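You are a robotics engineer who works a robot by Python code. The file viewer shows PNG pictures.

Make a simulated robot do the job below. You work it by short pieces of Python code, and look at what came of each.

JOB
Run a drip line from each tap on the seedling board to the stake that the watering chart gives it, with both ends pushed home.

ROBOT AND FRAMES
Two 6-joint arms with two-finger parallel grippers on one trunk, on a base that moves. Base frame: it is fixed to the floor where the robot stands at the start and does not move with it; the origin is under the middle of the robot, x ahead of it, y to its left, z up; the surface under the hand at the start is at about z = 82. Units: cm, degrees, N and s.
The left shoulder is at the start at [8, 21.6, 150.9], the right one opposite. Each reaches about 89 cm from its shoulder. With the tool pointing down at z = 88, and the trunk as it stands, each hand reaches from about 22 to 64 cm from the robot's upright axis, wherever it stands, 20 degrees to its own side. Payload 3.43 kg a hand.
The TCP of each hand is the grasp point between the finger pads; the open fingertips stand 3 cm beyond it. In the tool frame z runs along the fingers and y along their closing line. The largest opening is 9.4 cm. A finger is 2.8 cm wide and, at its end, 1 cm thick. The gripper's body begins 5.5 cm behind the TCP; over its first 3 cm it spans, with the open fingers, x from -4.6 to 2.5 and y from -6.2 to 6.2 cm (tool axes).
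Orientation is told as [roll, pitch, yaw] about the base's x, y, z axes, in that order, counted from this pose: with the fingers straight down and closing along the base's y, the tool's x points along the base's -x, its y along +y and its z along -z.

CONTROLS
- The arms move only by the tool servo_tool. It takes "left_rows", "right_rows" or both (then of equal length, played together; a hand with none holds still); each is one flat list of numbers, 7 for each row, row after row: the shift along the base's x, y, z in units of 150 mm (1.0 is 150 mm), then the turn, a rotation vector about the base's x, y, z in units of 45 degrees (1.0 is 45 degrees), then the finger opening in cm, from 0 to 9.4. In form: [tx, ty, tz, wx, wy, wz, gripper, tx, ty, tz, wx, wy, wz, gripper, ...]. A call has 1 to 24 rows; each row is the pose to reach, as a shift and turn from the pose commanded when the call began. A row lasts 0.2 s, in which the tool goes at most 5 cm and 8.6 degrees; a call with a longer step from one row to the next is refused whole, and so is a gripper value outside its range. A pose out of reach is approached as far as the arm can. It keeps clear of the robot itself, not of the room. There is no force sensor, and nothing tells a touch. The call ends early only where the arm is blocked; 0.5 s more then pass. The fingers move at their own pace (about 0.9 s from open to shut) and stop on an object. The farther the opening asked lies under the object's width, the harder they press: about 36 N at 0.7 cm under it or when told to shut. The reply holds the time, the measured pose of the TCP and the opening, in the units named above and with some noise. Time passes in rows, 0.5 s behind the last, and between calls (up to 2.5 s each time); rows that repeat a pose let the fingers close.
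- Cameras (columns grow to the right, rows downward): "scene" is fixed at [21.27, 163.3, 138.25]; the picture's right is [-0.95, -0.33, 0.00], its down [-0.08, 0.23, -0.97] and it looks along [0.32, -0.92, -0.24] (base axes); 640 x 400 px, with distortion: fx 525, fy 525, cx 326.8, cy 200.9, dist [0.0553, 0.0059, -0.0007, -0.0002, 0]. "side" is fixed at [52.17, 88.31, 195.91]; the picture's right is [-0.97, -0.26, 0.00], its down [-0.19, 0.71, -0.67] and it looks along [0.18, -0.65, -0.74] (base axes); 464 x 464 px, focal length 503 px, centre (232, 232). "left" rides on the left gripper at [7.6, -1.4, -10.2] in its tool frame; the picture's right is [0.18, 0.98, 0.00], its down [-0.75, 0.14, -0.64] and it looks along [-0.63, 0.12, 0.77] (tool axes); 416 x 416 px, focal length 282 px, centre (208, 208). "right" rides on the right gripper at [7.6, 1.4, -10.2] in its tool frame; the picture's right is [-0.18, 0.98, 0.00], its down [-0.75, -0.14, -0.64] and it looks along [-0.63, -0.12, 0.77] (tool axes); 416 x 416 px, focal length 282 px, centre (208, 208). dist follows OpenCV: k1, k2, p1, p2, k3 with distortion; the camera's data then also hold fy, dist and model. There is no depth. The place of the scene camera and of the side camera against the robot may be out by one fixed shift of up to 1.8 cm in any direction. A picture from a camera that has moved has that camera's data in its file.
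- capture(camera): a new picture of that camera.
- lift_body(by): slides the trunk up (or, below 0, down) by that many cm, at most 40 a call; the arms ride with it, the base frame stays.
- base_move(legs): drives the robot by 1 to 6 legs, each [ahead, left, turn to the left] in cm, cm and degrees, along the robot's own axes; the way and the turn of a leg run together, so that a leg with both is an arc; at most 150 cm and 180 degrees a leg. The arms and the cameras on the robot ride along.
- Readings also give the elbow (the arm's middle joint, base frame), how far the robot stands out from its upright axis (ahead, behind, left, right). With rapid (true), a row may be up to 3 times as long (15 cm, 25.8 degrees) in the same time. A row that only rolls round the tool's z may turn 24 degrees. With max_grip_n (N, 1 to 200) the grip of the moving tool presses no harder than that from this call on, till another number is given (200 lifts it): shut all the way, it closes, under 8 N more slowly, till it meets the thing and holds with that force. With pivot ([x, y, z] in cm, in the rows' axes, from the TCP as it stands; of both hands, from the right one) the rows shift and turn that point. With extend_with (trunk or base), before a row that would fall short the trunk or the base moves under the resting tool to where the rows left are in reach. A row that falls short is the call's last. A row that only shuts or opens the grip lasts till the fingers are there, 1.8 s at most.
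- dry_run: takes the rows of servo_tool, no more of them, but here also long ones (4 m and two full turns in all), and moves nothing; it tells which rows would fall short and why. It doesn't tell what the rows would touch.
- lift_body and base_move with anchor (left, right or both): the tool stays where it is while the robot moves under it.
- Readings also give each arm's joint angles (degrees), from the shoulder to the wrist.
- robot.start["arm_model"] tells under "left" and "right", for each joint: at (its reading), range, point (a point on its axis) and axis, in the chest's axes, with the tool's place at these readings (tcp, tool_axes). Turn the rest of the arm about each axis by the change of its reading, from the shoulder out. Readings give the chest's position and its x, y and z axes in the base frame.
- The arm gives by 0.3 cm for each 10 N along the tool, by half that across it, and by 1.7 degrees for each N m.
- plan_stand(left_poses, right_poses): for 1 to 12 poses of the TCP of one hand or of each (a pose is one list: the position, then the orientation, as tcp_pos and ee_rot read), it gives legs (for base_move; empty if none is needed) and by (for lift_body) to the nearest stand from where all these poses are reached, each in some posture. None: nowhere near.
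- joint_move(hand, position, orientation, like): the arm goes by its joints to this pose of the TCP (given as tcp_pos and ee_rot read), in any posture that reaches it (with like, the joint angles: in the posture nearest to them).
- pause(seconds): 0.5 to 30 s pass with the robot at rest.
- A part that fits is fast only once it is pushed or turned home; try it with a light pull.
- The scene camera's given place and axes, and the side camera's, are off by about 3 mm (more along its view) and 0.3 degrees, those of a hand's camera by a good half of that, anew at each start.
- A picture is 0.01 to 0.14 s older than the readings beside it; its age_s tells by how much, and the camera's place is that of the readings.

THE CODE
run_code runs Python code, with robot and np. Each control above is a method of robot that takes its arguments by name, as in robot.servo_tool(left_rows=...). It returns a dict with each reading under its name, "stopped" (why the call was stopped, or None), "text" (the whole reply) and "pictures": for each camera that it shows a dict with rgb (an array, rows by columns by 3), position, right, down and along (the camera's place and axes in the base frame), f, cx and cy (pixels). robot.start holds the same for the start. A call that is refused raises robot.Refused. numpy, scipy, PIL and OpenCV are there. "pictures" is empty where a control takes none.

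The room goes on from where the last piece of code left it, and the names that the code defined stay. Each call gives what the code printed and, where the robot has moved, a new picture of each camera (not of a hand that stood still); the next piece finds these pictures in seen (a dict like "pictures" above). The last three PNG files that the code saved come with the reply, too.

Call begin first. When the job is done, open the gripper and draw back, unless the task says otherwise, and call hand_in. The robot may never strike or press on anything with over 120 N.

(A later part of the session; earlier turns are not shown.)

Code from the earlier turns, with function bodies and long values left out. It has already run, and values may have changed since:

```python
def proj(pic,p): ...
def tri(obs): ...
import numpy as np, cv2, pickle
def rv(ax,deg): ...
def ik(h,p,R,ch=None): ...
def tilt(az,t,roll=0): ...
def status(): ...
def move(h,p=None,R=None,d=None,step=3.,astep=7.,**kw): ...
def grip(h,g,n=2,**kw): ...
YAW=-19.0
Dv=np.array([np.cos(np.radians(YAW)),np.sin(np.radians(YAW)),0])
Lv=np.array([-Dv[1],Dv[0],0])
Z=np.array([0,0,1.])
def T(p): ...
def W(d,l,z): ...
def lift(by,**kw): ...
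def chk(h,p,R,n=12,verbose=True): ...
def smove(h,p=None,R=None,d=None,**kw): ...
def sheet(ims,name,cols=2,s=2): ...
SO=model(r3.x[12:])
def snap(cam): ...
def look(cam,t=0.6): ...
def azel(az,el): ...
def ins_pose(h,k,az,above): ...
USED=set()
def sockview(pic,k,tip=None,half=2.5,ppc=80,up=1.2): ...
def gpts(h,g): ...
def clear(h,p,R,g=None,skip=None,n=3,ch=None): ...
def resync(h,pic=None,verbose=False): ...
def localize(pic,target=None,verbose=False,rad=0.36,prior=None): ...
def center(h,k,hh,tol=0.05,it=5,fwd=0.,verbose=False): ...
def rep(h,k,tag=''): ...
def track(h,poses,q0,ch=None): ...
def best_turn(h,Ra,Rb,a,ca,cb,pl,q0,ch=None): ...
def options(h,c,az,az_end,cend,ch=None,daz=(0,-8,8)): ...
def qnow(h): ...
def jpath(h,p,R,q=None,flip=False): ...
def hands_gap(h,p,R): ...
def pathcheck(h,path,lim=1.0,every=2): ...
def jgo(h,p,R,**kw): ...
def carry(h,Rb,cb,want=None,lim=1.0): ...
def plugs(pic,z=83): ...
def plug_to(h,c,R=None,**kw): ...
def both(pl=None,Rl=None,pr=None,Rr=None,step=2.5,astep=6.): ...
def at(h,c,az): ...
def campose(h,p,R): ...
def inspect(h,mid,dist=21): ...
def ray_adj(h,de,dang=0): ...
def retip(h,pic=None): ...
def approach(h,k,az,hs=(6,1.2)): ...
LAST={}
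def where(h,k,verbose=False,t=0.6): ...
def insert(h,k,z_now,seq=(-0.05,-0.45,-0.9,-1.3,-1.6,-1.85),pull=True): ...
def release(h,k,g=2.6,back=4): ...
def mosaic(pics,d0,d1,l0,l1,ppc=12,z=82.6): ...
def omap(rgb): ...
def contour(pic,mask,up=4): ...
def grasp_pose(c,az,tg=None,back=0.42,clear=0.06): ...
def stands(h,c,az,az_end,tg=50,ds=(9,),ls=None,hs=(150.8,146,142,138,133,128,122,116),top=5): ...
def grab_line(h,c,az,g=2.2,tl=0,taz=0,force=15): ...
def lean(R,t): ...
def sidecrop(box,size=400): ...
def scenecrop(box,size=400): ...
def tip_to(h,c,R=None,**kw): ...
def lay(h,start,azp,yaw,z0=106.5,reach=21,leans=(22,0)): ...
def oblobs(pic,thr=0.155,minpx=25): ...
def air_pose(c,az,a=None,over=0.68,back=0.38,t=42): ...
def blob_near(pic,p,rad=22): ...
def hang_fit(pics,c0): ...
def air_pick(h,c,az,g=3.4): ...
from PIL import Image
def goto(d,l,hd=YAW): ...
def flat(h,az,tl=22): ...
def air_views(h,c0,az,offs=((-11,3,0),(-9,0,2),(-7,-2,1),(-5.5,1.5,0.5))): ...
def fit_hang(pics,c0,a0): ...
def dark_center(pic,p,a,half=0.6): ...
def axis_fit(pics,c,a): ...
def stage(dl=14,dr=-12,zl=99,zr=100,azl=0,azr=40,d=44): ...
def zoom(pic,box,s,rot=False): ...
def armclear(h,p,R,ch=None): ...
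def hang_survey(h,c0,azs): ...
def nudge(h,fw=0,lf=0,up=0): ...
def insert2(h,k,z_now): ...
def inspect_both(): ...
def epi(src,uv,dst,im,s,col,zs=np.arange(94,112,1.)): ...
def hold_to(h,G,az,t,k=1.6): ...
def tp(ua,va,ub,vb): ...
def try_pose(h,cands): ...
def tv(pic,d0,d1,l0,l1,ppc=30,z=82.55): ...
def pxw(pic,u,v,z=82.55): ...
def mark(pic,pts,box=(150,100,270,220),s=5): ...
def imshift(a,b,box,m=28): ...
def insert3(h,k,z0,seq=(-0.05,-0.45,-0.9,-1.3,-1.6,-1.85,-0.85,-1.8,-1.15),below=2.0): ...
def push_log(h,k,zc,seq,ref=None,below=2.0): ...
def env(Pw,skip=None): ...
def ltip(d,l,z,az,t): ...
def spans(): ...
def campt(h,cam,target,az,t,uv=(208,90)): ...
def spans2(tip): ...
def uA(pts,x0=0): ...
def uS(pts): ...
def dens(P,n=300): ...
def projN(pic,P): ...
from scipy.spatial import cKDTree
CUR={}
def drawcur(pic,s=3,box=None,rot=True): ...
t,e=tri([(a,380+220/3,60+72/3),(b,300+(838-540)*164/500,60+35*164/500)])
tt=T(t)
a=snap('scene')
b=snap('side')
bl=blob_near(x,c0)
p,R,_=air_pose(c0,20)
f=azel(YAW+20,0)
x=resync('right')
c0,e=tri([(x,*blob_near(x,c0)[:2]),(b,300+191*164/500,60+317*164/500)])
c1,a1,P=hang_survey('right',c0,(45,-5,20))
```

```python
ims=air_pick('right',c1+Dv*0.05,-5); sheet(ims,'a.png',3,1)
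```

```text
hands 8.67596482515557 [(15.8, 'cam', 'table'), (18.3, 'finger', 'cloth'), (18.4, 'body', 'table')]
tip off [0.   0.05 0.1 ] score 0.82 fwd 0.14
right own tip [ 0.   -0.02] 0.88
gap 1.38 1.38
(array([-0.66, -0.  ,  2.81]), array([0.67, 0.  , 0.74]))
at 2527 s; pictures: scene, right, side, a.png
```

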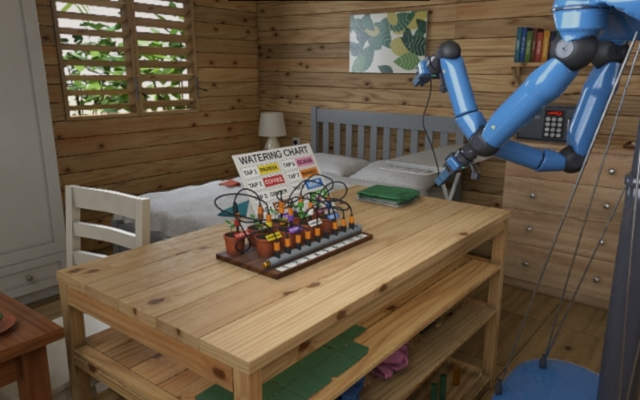

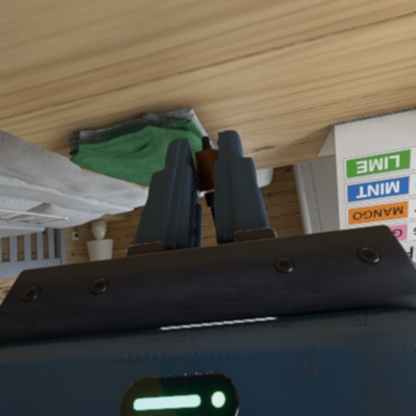

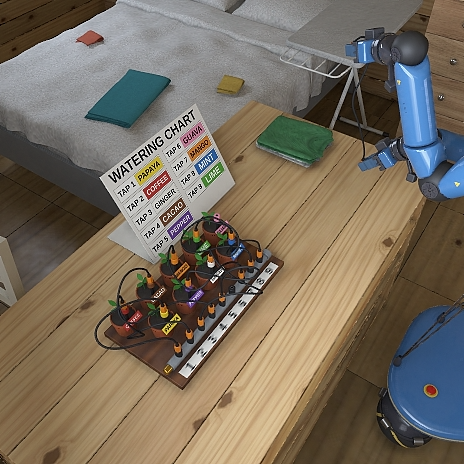

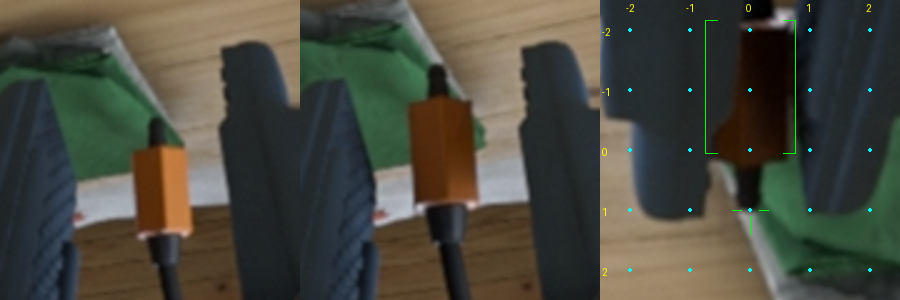

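```python
both(*at('left',W(58,-4,118),-15),*at('right',W(54,-30,100),15),step=2)
stage(dl=12,dr=-12,zl=102,zr=102,azl=-15,azr=25,d=48)
tl,tr=inspect_both()
```

```text
obs tip [0.03 0.03] 1.06 e in tool [-0.74 -0.01  0.67]
finger edges: end 0.05 +x side 0.09
finger shift along e,a -0.03 0.1
left own tip [0. 0.] 1.14
obs tip [ 0.25 -0.15] 0.88 e in tool [ 0.74  0.   -0.67]
finger edges: end 0.03 +x side 0.11
finger shift along e,a -0.06 0.1
right own tip [-0.02  0.  ] 1.14
at 2536 s; pictures: scene, right, left, side, a.png
```

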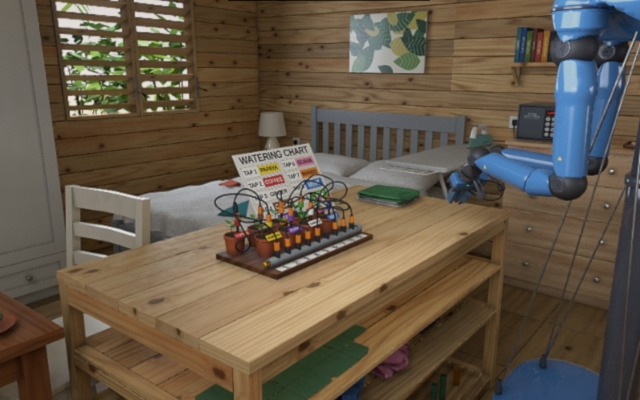

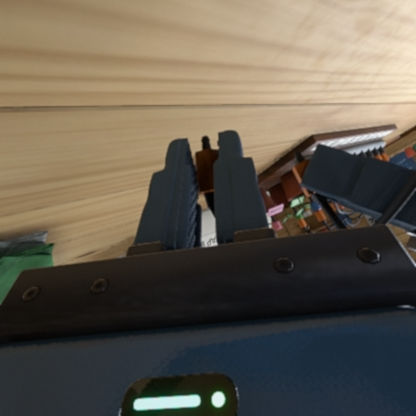

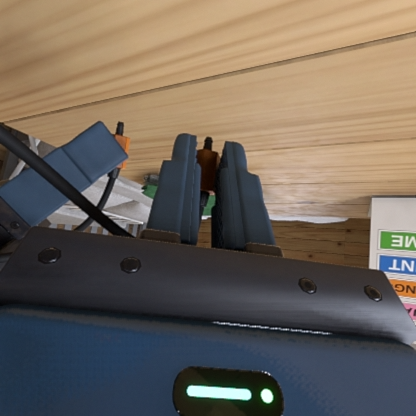

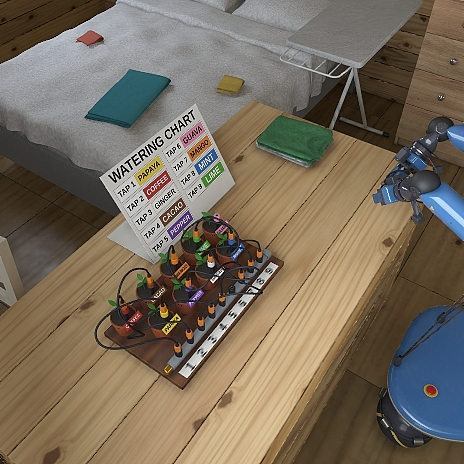

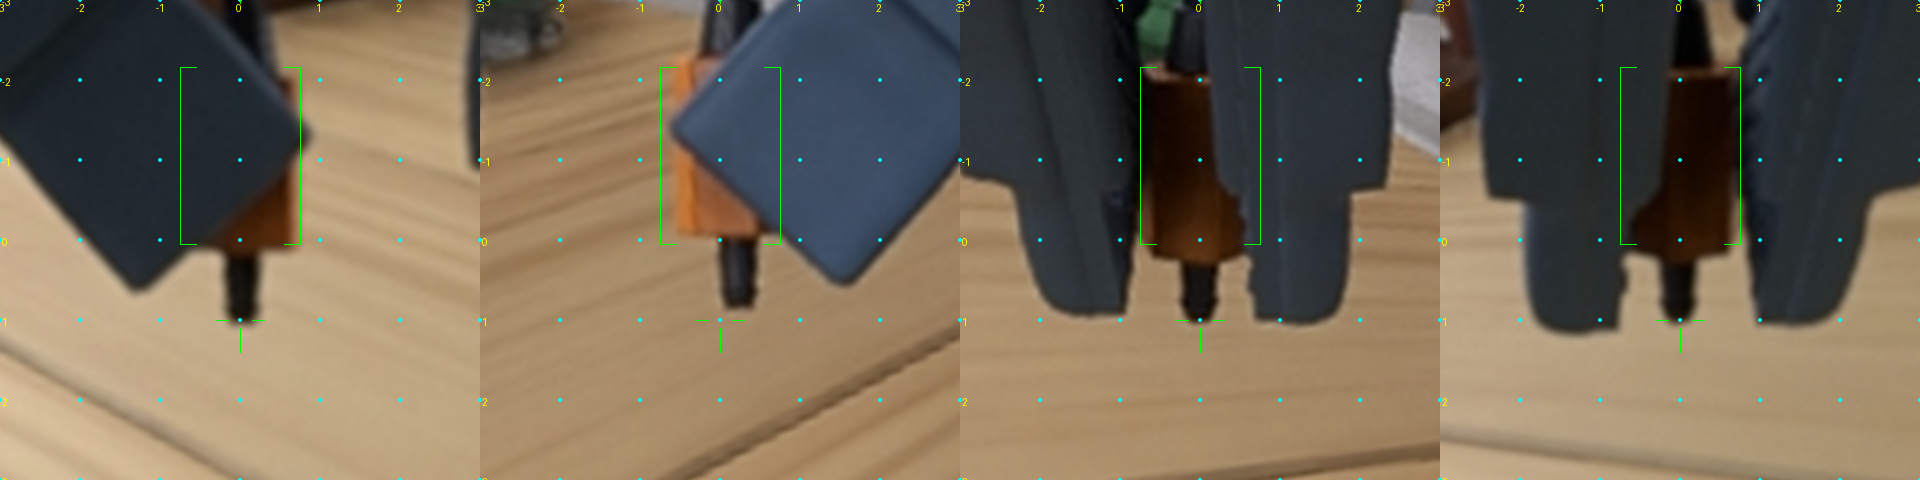

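```python
ray_adj('right',-0.24)
stage(dl=16,dr=-16,zl=98,zr=102,azl=0,azr=30,d=48); a=look('scene')
sheet([Image.fromarray(a['rgb']).crop((400,110,560,260)).resize((640,600),Image.BICUBIC),sidecrop((320,90,464,260),508)],'a.png',2,1)
```

```text
right hold (array([-0.54,  0.02,  2.57]), array([0.67, 0.  , 0.74]))
at 2538 s; pictures: scene, right, left, side, a.png
```

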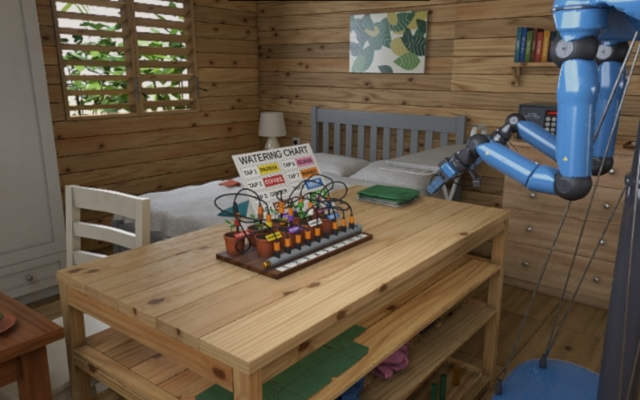

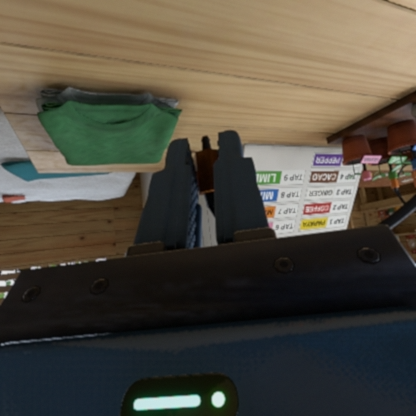

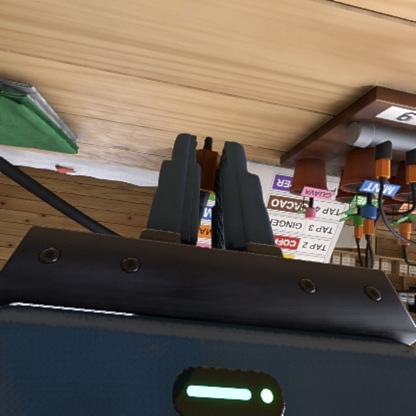

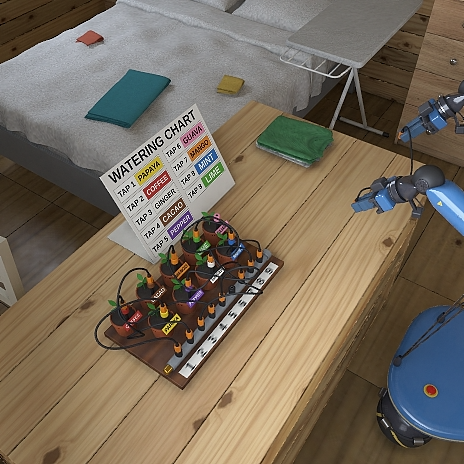

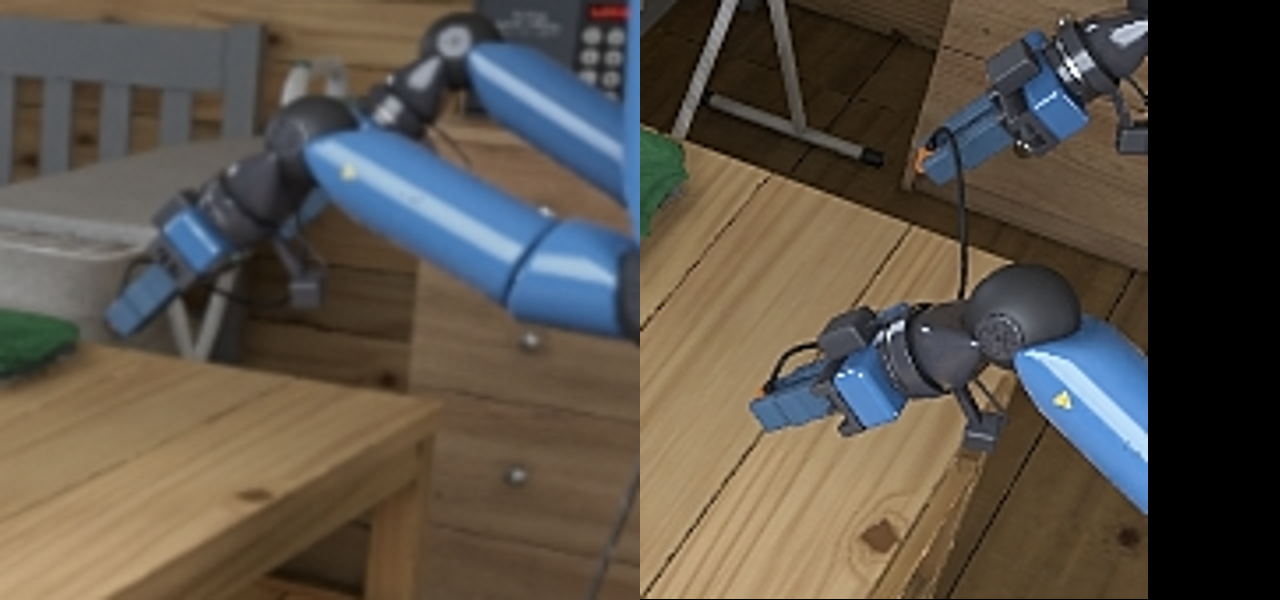

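```python
USED.discard(6); h='left'; k=6
def curgap(h,p,R,g=1.4):
    out={}
    parts={n:p+v@R.T for n,v in gpts(h,g).items()}
    for kk,C in CUR.items():
        best=min((cKDTree(P_).query(C[6:-6])[0].min(),n) for n,P_ in parts.items()); out[kk]=(round(best[0],1),best[1])
    return out
for az in (0,10,20,30,40):
    print(az,curgap(h,*ins_pose(h,k,az,1.0)),curgap(h,*ins_pose(h,k,az,-1.0)),clear(h,*ins_pose(h,k,az,-1),skip=k,g=2.6,ch=(W(5,12,138),rv(Z,YAW)),n=2))
for bl in (5,12,19):
  for hz in (134,140):
    ch=(W(5,bl,hz),rv(Z,YAW)); print(bl,hz,[[(np.round(s[0]).tolist(),round(s[1])) for s in ik(h,*ins_pose(h,k,az,-1),ch) if s[0][5]<0] for az in (25,)])
```

```text
0 {3: (np.float64(0.1), 'body'), 5: (np.float64(0.2), 'body'), 7: (np.float64(0.8), 'body'), 9: (np.float64(2.6), 'body')} {3: (np.float64(0.1), 'body'), 5: (np.float64(0.2), 'body'), 7: (np.float64(1.2), 'body'), 9: (np.float64(3.6), 'body')} [(0.7, 'finger', 5), (0.7, 'finger', 7)]
10 {3: (np.float64(0.2), 'body'), 5: (np.float64(0.2), 'body'), 7: (np.float64(0.7), 'finger'), 9: (np.float64(2.5), 'body')} {3: (np.float64(0.1), 'body'), 5: (np.float64(0.4), 'body'), 7: (np.float64(1.1), 'body'), 9: (np.float64(3.4), 'body')} [(0.4, 'finger', 7), (1.1, 'finger', 5)]
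20 {3: (np.float64(0.2), 'body'), 5: (np.float64(0.2), 'body'), 7: (np.float64(0.3), 'finger'), 9: (np.float64(2.4), 'body')} {3: (np.float64(0.1), 'body'), 5: (np.float64(1.0), 'body'), 7: (np.float64(1.0), 'body'), 9: (np.float64(3.0), 'body')} [(0.2, 'finger', 7), (1.0, 'finger', 5)]
30 {3: (np.float64(0.3), 'body'), 5: (np.float64(0.7), 'body'), 7: (np.float64(0.2), 'finger'), 9: (np.float64(2.1), 'body')} {3: (np.float64(0.2), 'body'), 5: (np.float64(1.9), 'body'), 7: (np.float64(0.6), 'finger'), 9: (np.float64(2.5), 'body')} [(-0.2, 'finger', 7), (1.1, 'finger', 5)]
40 {3: (np.float64(1.1), 'body'), 5: (np.float64(1.8), 'body'), 7: (np.float64(0.1), 'finger'), 9: (np.float64(1.6), 'body')} {3: (np.float64(0.9), 'body'), 5: (np.float64(3.0), 'body'), 7: (np.float64(0.1), 'finger'), 9: (np.float64(2.0), 'body')} [(-0.6, 'finger', 7), (1.0, 'finger', 'pot ginger')]
5 134 [[([1.0, 5.0, 0.0, 106.0, -17.0, -72.0, 24.0], 41)]]
5 140 [[([1.0, 3.0, 0.0, 97.0, -18.0, -62.0, 27.0], 50)]]
12 134 [[([-10.0, 6.0, 0.0, 105.0, -23.0, -76.0, 34.0], 39)]]
12 140 [[([-10.0, 4.0, 0.0, 96.0, -25.0, -66.0, 38.0], 49)]]
19 134 [[([-20.0, 8.0, 0.0, 102.0, -29.0, -79.0, 43.0], 36)]]
19 140 [[([-20.0, 7.0, 0.0, 92.0, -30.0, -70.0, 48.0], 45)]]
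at 2538 s; pictures: none, as the robot has not moved
```

```python
stage(dl=15,dr=-15,zl=99,zr=105,azl=15,azr=40,d=47)
goto(-2,12); lift(-3); resync('left'); resync('right')
goto(4,12); az=22; f6=azel(YAW+az,0)
p,R=ins_pose(h,k,az,2.2); print(T(p-f6*9),chk(h,p-f6*9,R))
both(p-f6*9,R,*at('right',W(56,2,106),45),step=2); pic=resync(h)
q,obs=localize(pic,6,True)
sheet([Image.fromarray(pic['rgb']).rotate(180).crop((58,130,358,416)).resize((630,600),Image.BICUBIC),sidecrop((180,170,360,350),600),sockview(pic,6,ppc=100)],'a.png',3,1)
```

```text
base [1.62, 12.14, -19.4] [-2.42 12.01  0.  ]
base [7.65, 9.93, -19.3] [ 4.   11.88  0.  ]
resync right [ 0.48 -0.12 -0.07] 0.19
[54.62 29.46 94.02] (np.float64(27.8), np.float64(3.6), array([-17.02,  -6.75,   0.  , 112.08, -26.18, -72.17,  39.49]))
no holes
at 2553 s; pictures: scene, right, left, side, a.png
```

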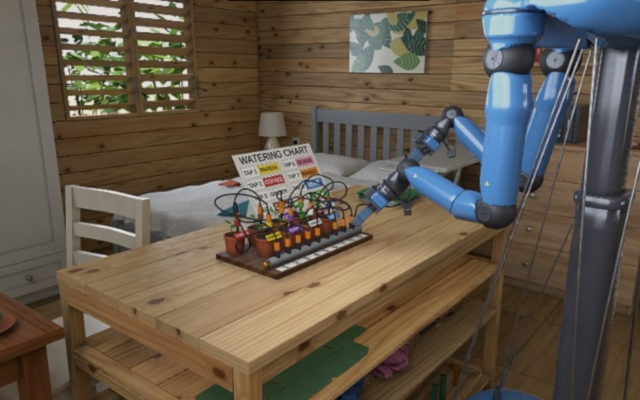

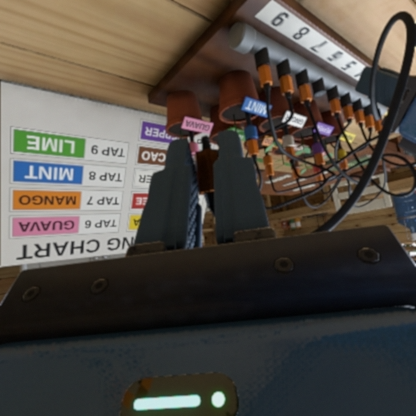

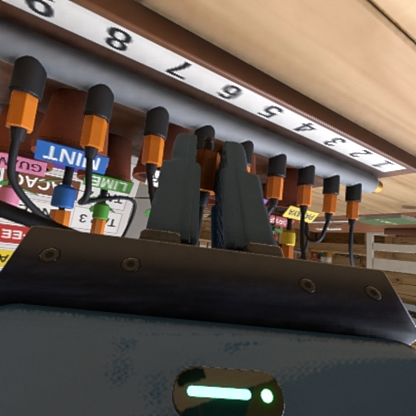

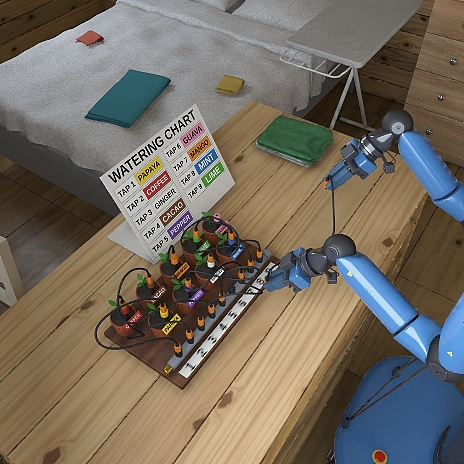

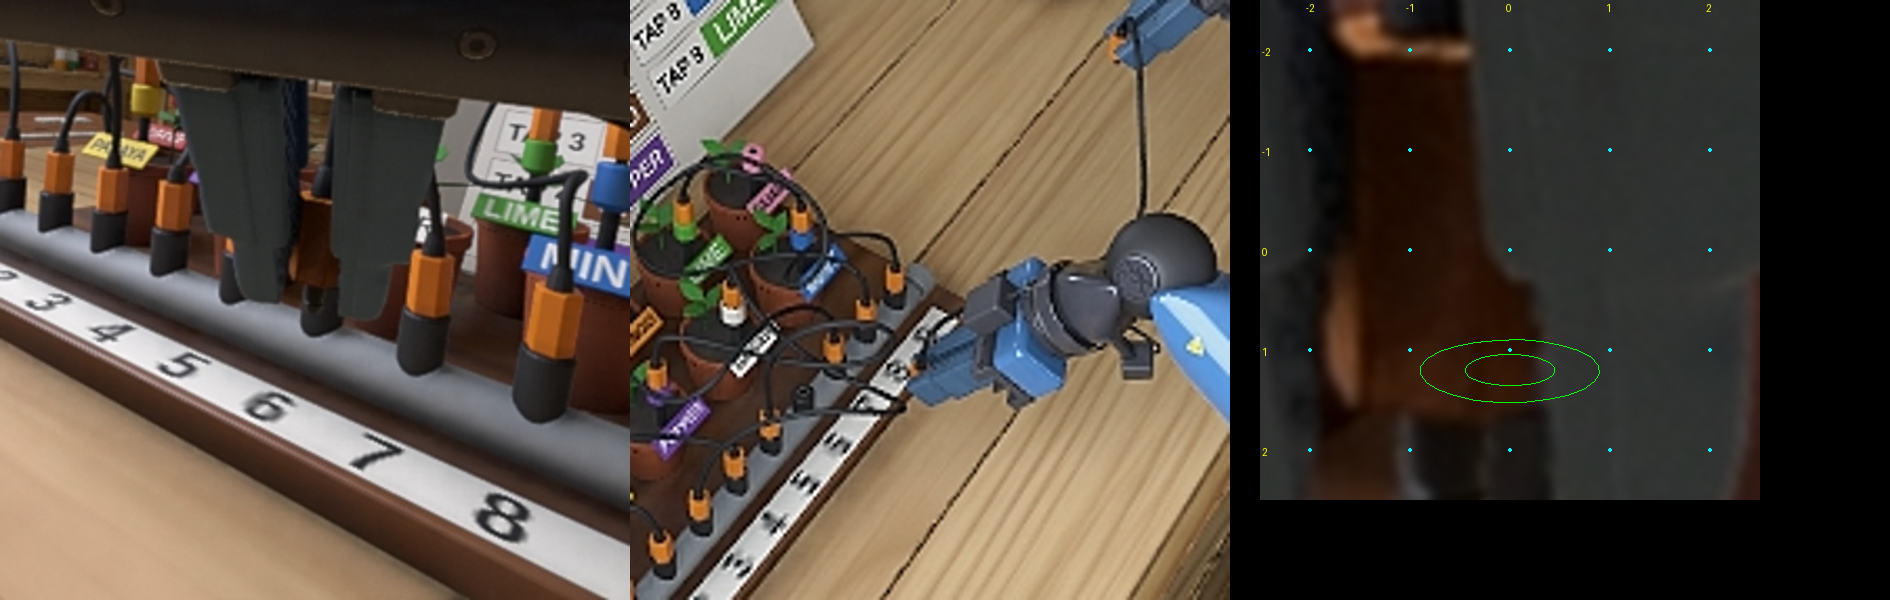

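```python
p,R=ins_pose(h,k,az,2.4)
both(p-f6*3.5,R,*at('right',W(58,11,104),55),step=1.2); pic=resync(h); o=snap('right')
q,obs=localize(pic,6,True)
sheet([Image.fromarray(o['rgb']).rotate(180).crop((0,130,300,416)).resize((630,600),Image.BICUBIC),sidecrop((180,170,360,350),600),sockview(pic,6,ppc=100)],'a.png',3,1)
```

```text
left shift [ 0.1  -0.16  0.06] [(6, np.float64(0.09), [-0.0, 0.0])]
at 2559 s; pictures: scene, right, left, side, a.png
```

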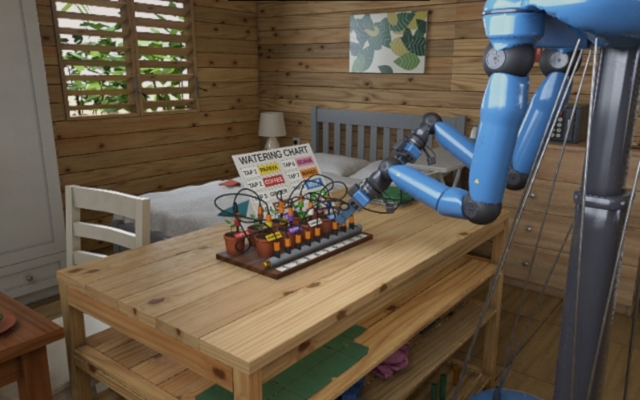

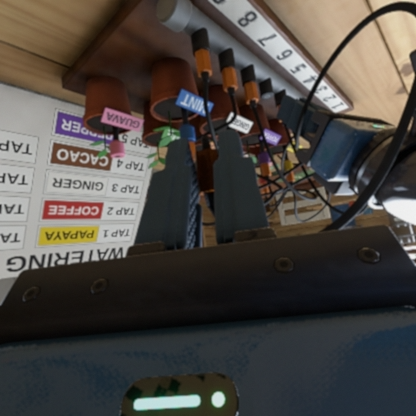

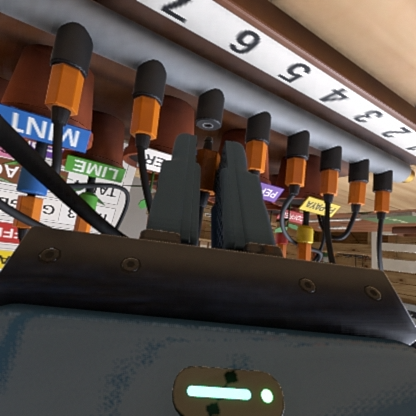

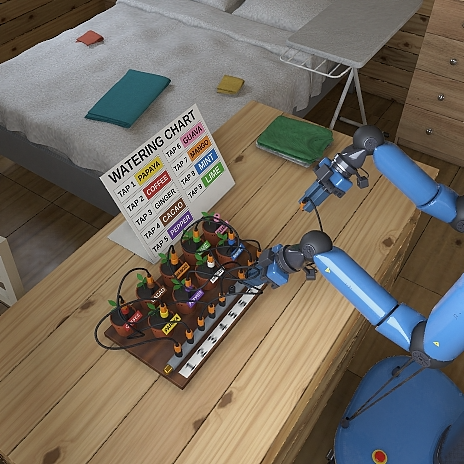

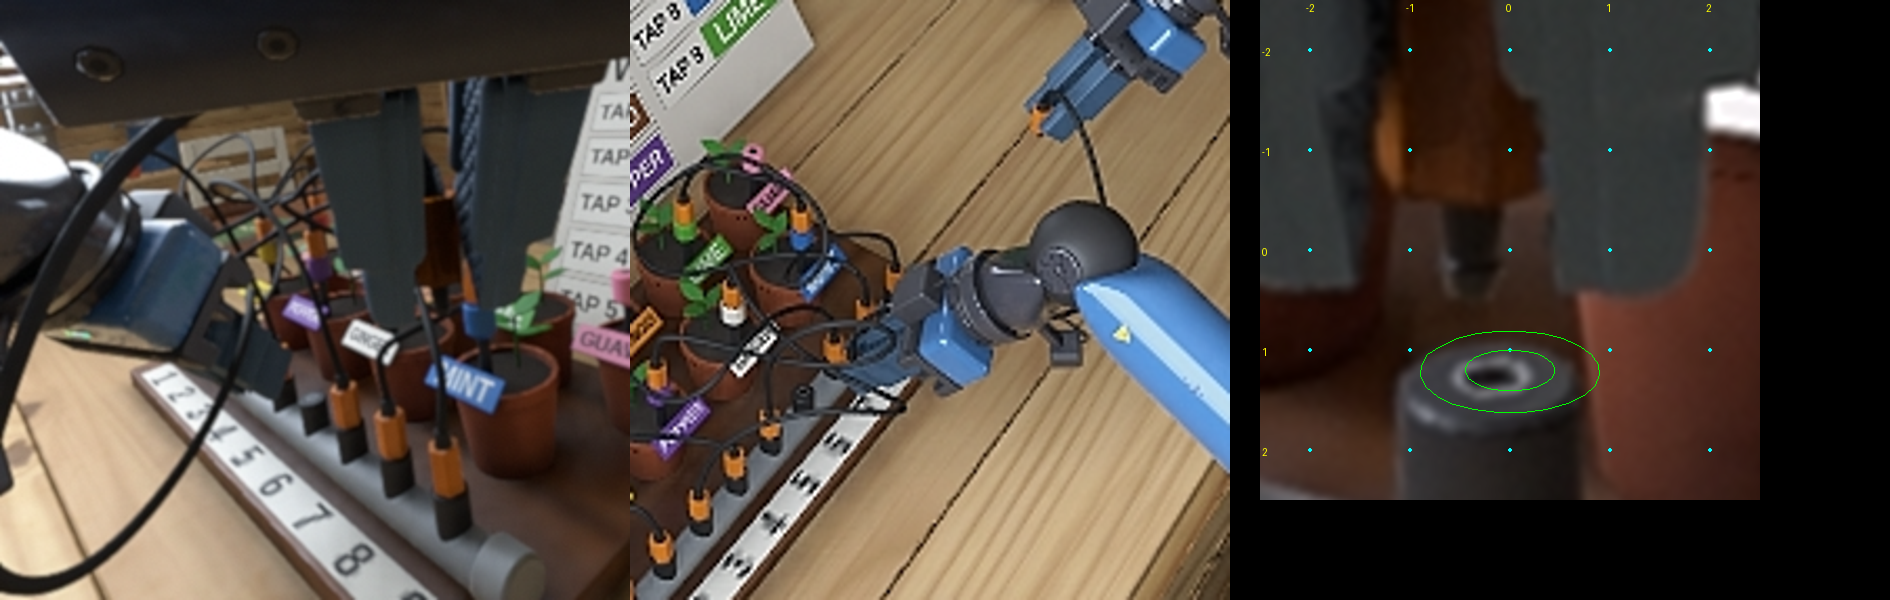

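```python
SO[6]=SO[6]+Dv*-0.12+Lv*0.14; LAST[h]=np.zeros(3)
smove(h,ins_pose(h,k,az,1.8)[0],R,step=0.8); ims=[]; rep(h,k,'1.8')
smove(h,ins_pose(h,k,az,1.0)[0],R,step=0.6); rep(h,k,'1.0')
rel,pic=center(h,k,0.5); ims.append(sockview(pic,k,SO[k]+rel)); o=snap('right'); ims.append(sockview(o,k,SO[k]+rel))
sheet(ims,'a.png',4,1); sheet([sidecrop((180,200,330,350),600)],'b.png',1,1)
```

```text
1.8 [-0.07 -0.02  1.79] [6] ang 0.1 gap 1.33
1.0 [-0.06 -0.06  0.96] [6] ang 0.1 gap 1.33
 fwd,left,up [-0.06 -0.06  0.97] [6]
 fwd,left,up [0.02 0.04 0.49] [6]
at 2570 s; pictures: scene, left, side, a.png, b.png
```

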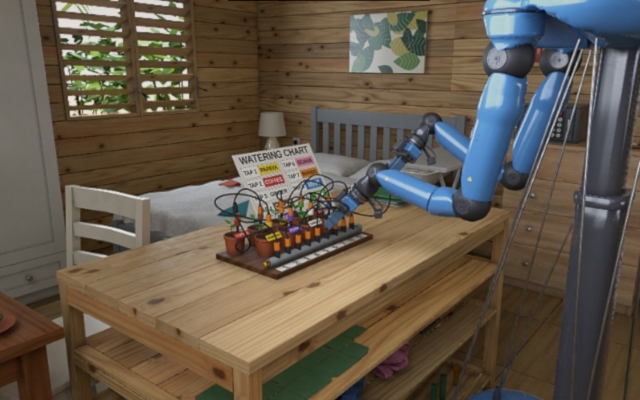

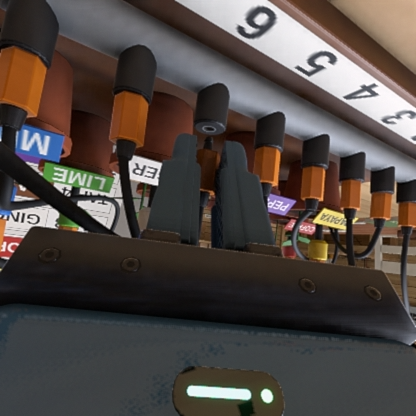

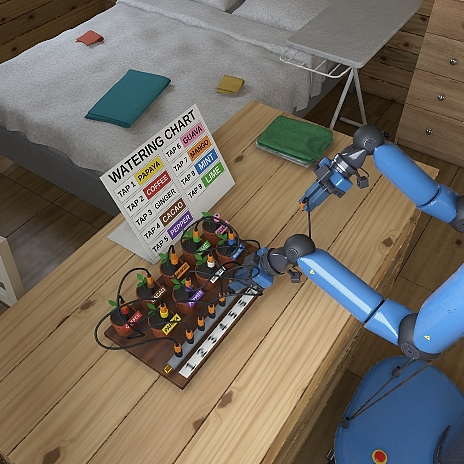

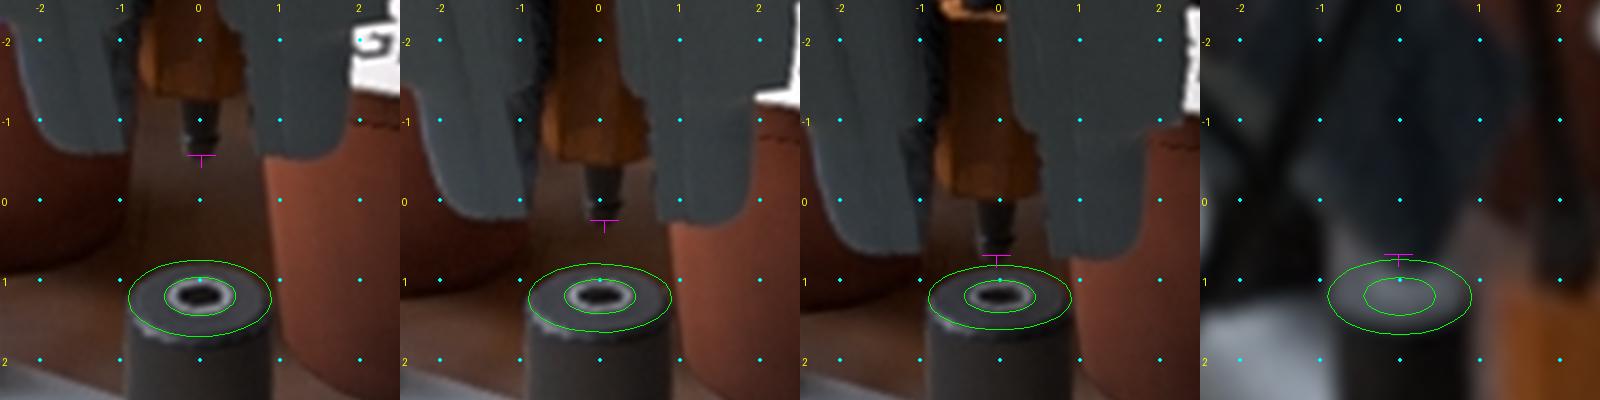

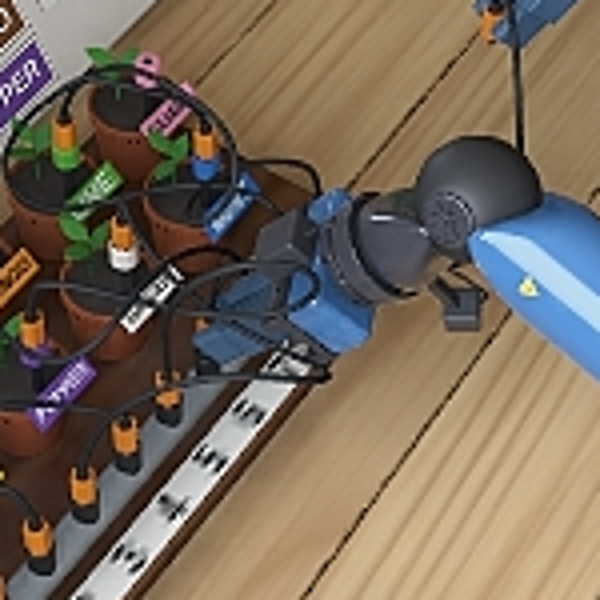

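```python
nudge(h,lf=-0.03)
ref,zc,ims=push_log(h,k,float(rel[2]),(0.05,-0.4,-0.85,-1.3,-1.6),below=1.0)
sheet(ims,'a.png',5,1)
```

```text
0.05 travel 0.5 side -0.05 0.99 gap 1.33
-0.4 travel 0.82 side -0.04 0.98 gap 1.26
-0.85 travel 1.01 side -0.04 0.95 gap 1.26
-1.3 travel 1.16 side -0.04 0.93 gap 1.26
-1.6 travel 1.52 side -0.05 0.88 gap 1.26
at 2582 s; pictures: scene, left, side, a.png
```

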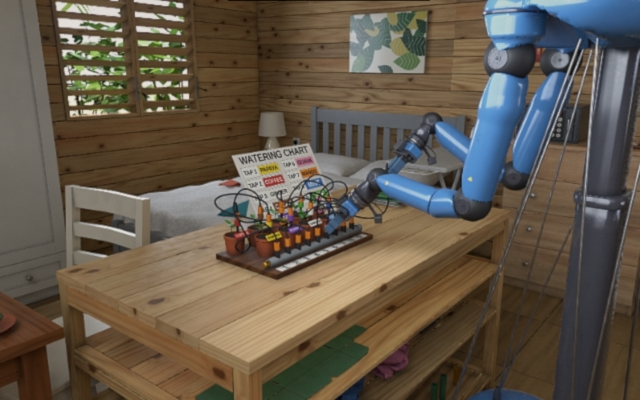

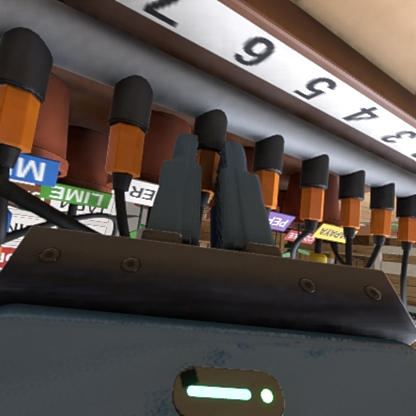

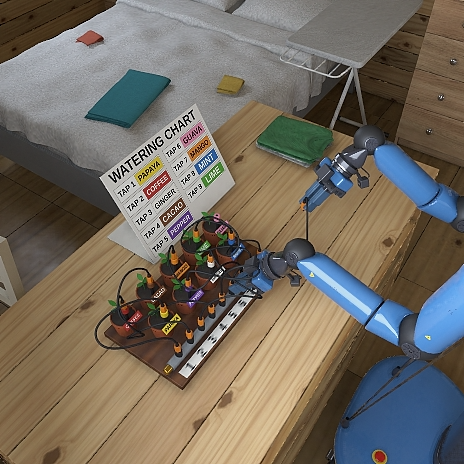

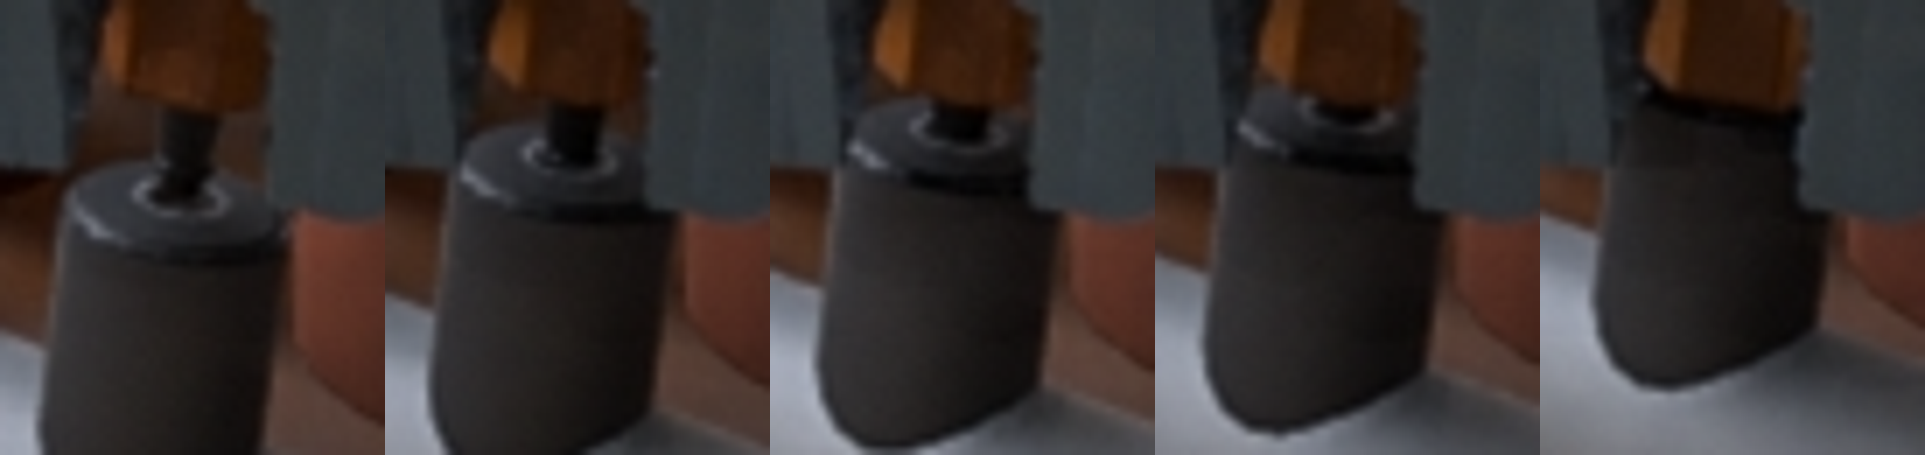

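```python
ref,zc,ims=push_log(h,k,zc,(-1.95,-1.3,-0.9,-1.85,-1.15),ref=ref,below=1.0)
sheet(ims,'a.png',5,1)
```

```text
-1.95 travel 1.52 side -0.06 0.88 gap 1.26
-1.3 travel 1.52 side -0.05 0.88 gap 1.26
-0.9 travel 1.52 side -0.05 0.89 gap 1.26
-1.85 travel 1.52 side -0.05 0.88 gap 1.26
-1.15 travel 1.52 side -0.05 0.89 gap 1.26
at 2594 s; pictures: scene, side, a.png
```

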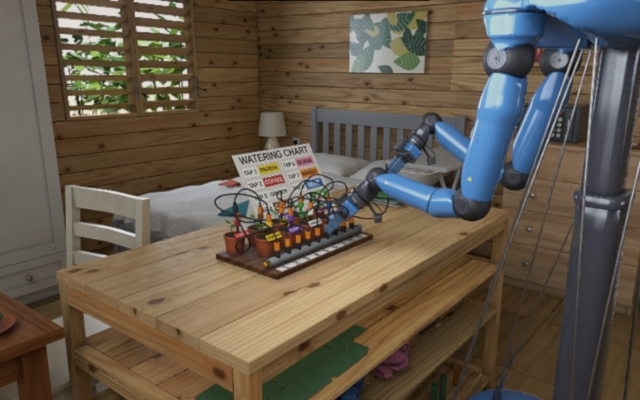

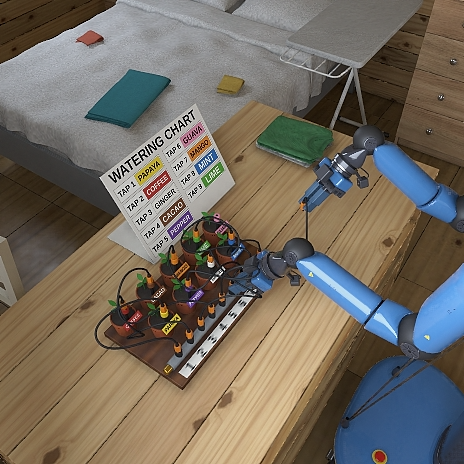

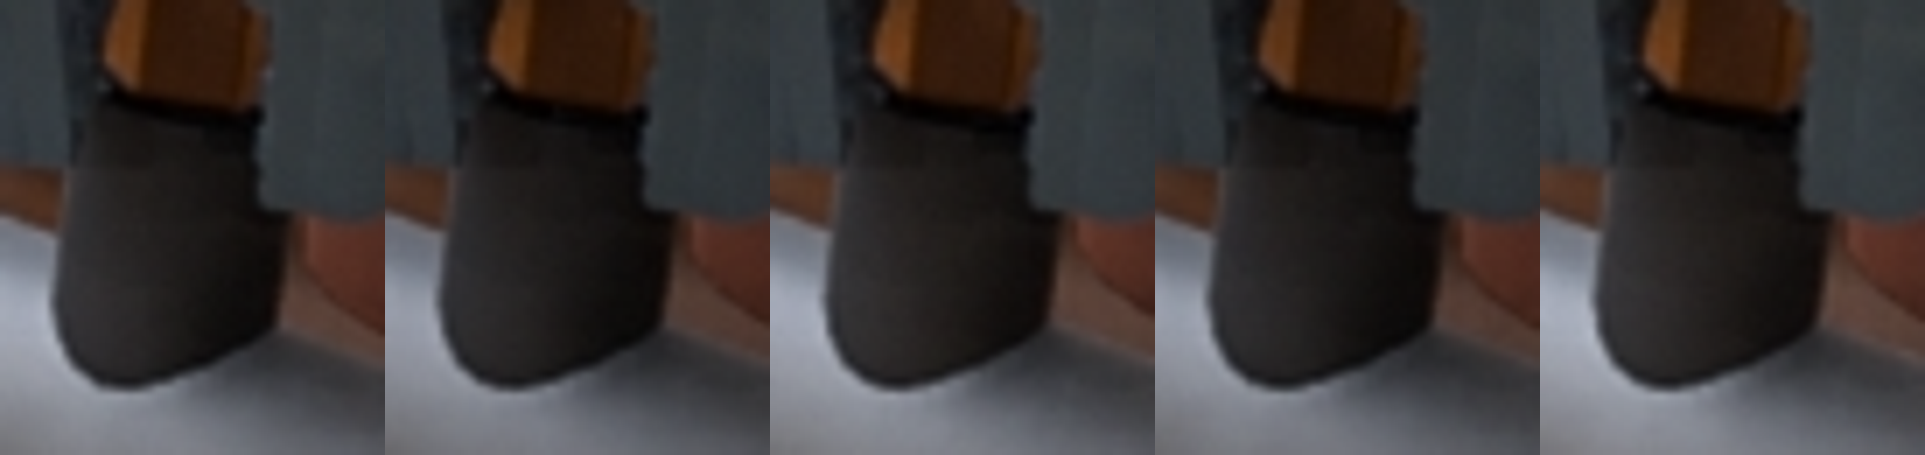

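```python
USED.add(6); grip(h,2.1,n=2); ims=[]
for d in (2.5,3.0):
    move(h,d=-f6*d+Z*0.25,step=0.8); pic=look(h); o=snap('right')
    ims+=[Image.fromarray(pic['rgb']).rotate(180).crop((58,130,416,416)).resize((563,450),Image.BICUBIC),Image.fromarray(o['rgb']).rotate(180).crop((0,150,266,416)).resize((450,450),Image.BICUBIC),sidecrop((190,190,330,330),450)]
sheet(ims,'a.png',3,1)
```

```text
at 2602 s; pictures: scene, left, side, a.png
```

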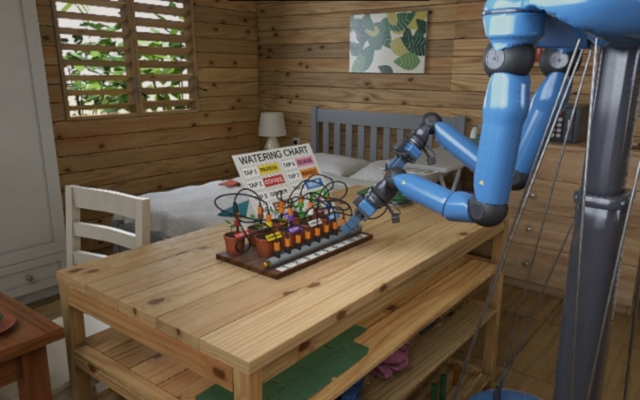

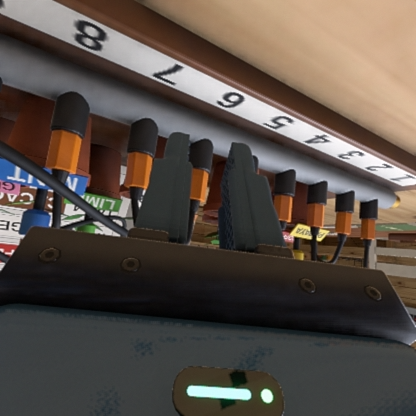

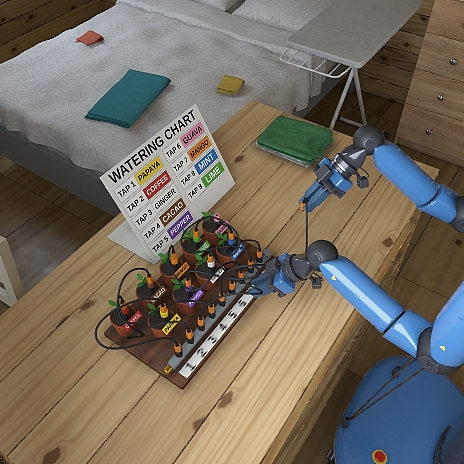

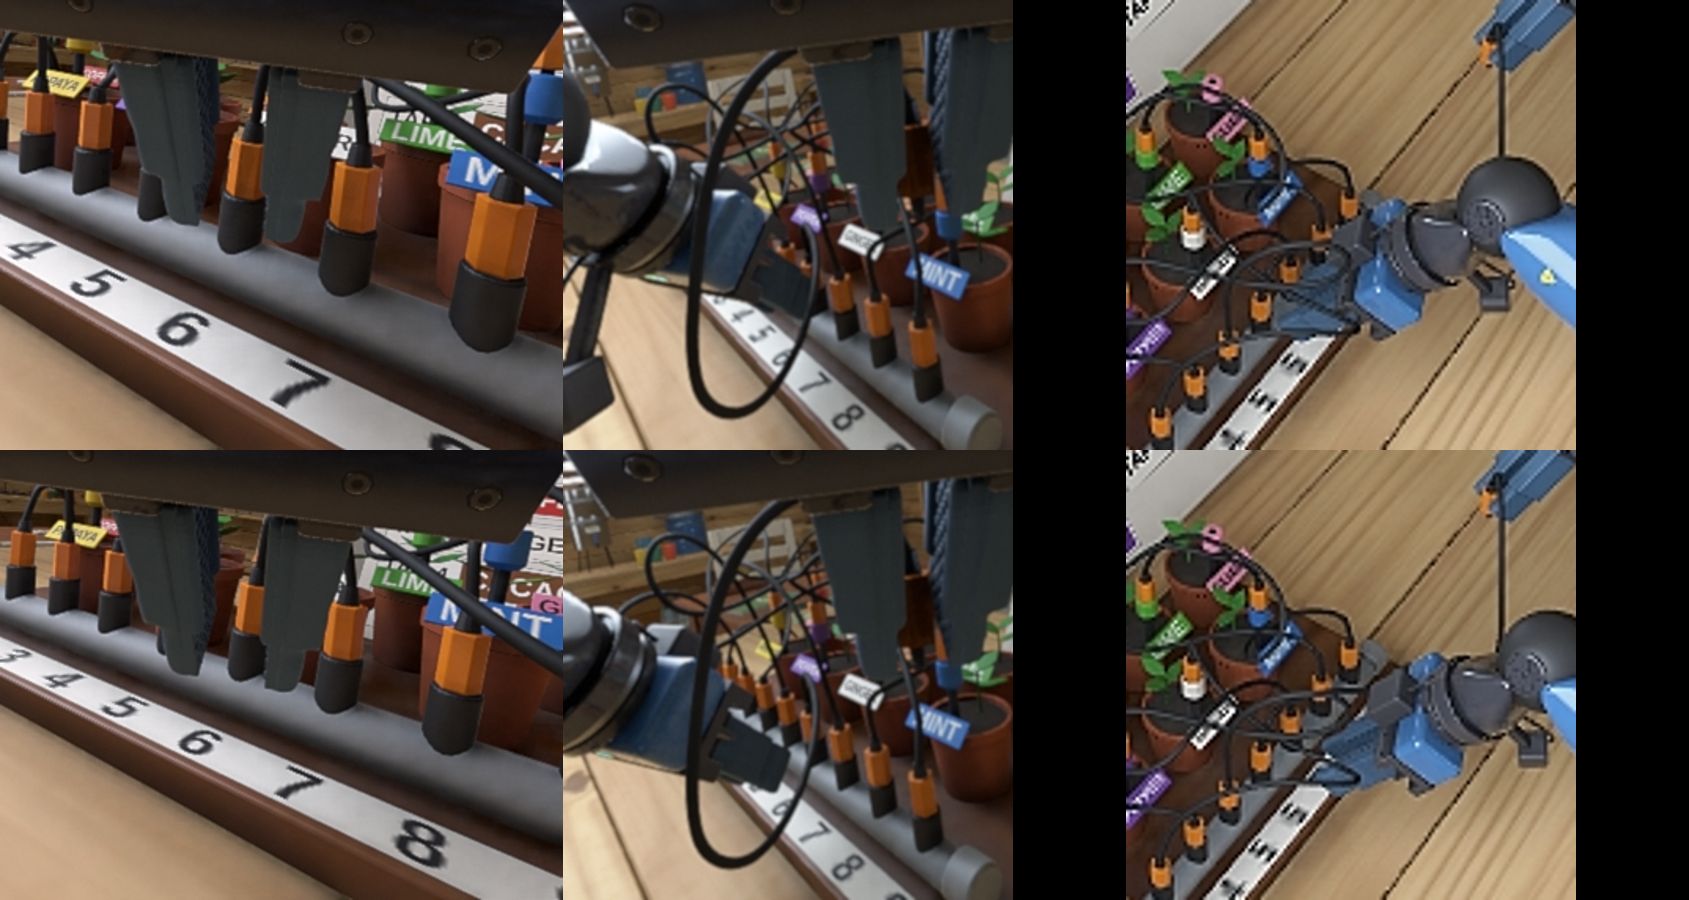

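```python
smove(h,d=-f6*7+Z*0.8,step=1.2); resync(h); smove(h,W(45,32,99),tilt(YAW+5,42,0),step=2); pl_=resync(h)
for bd,bl,hz in [(4,12,140.5),(8,12,134),(8,20,134),(8,20,138),(8,26,134)]:
    ch=(W(bd,bl,hz),rv(Z,YAW)); print(bd,bl,hz,[[round(s[1]) for s in ik('right',*ins_pose('right','guava',a_,-1),ch) if s[0][5]<0] for a_ in (60,75,85,95,105)],[round(s[1]) for s in ik('right',*at('right',W(70,22,114),85),ch) if s[0][5]<0])
for a_ in (75,85,95,105): print(a_,clear('right',*ins_pose('right','guava',a_,-1),skip='guava',g=2.6,ch=(W(8,20,134),rv(Z,YAW))))
sheet([Image.fromarray(pl_['rgb']).rotate(180).crop((58,130,416,416)).resize((750,600),Image.BICUBIC),sidecrop((180,170,360,350),600)],'a.png',2,1)
```

```text
4 12 140.5 [[5], [], [], [], []] [16]
8 12 134 [[42], [32], [13], [], []] [6]
8 20 134 [[36], [32], [23], [], []] [0]
8 20 138 [[42], [30], [8], [], []] [4]
8 26 134 [[33], [28], [24], [], []] [-3]
75 [(1.7, 'finger', 'pot guava'), (5.1, 'finger', 'pot mint'), (6.1, 'finger', 'mint')]
85 [(1.7, 'finger', 'pot guava'), (5.4, 'finger', 'pot mint'), (6.3, 'finger', 'mint')]
95 [(1.7, 'finger', 'pot guava'), (5.7, 'finger', 'pot mint'), (6.4, 'finger', 'mint')]
105 [(1.7, 'finger', 'pot guava'), (6.0, 'finger', 'pot mint'), (6.5, 'finger', 'mint')]
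at 2609 s; pictures: scene, left, side, a.png
```

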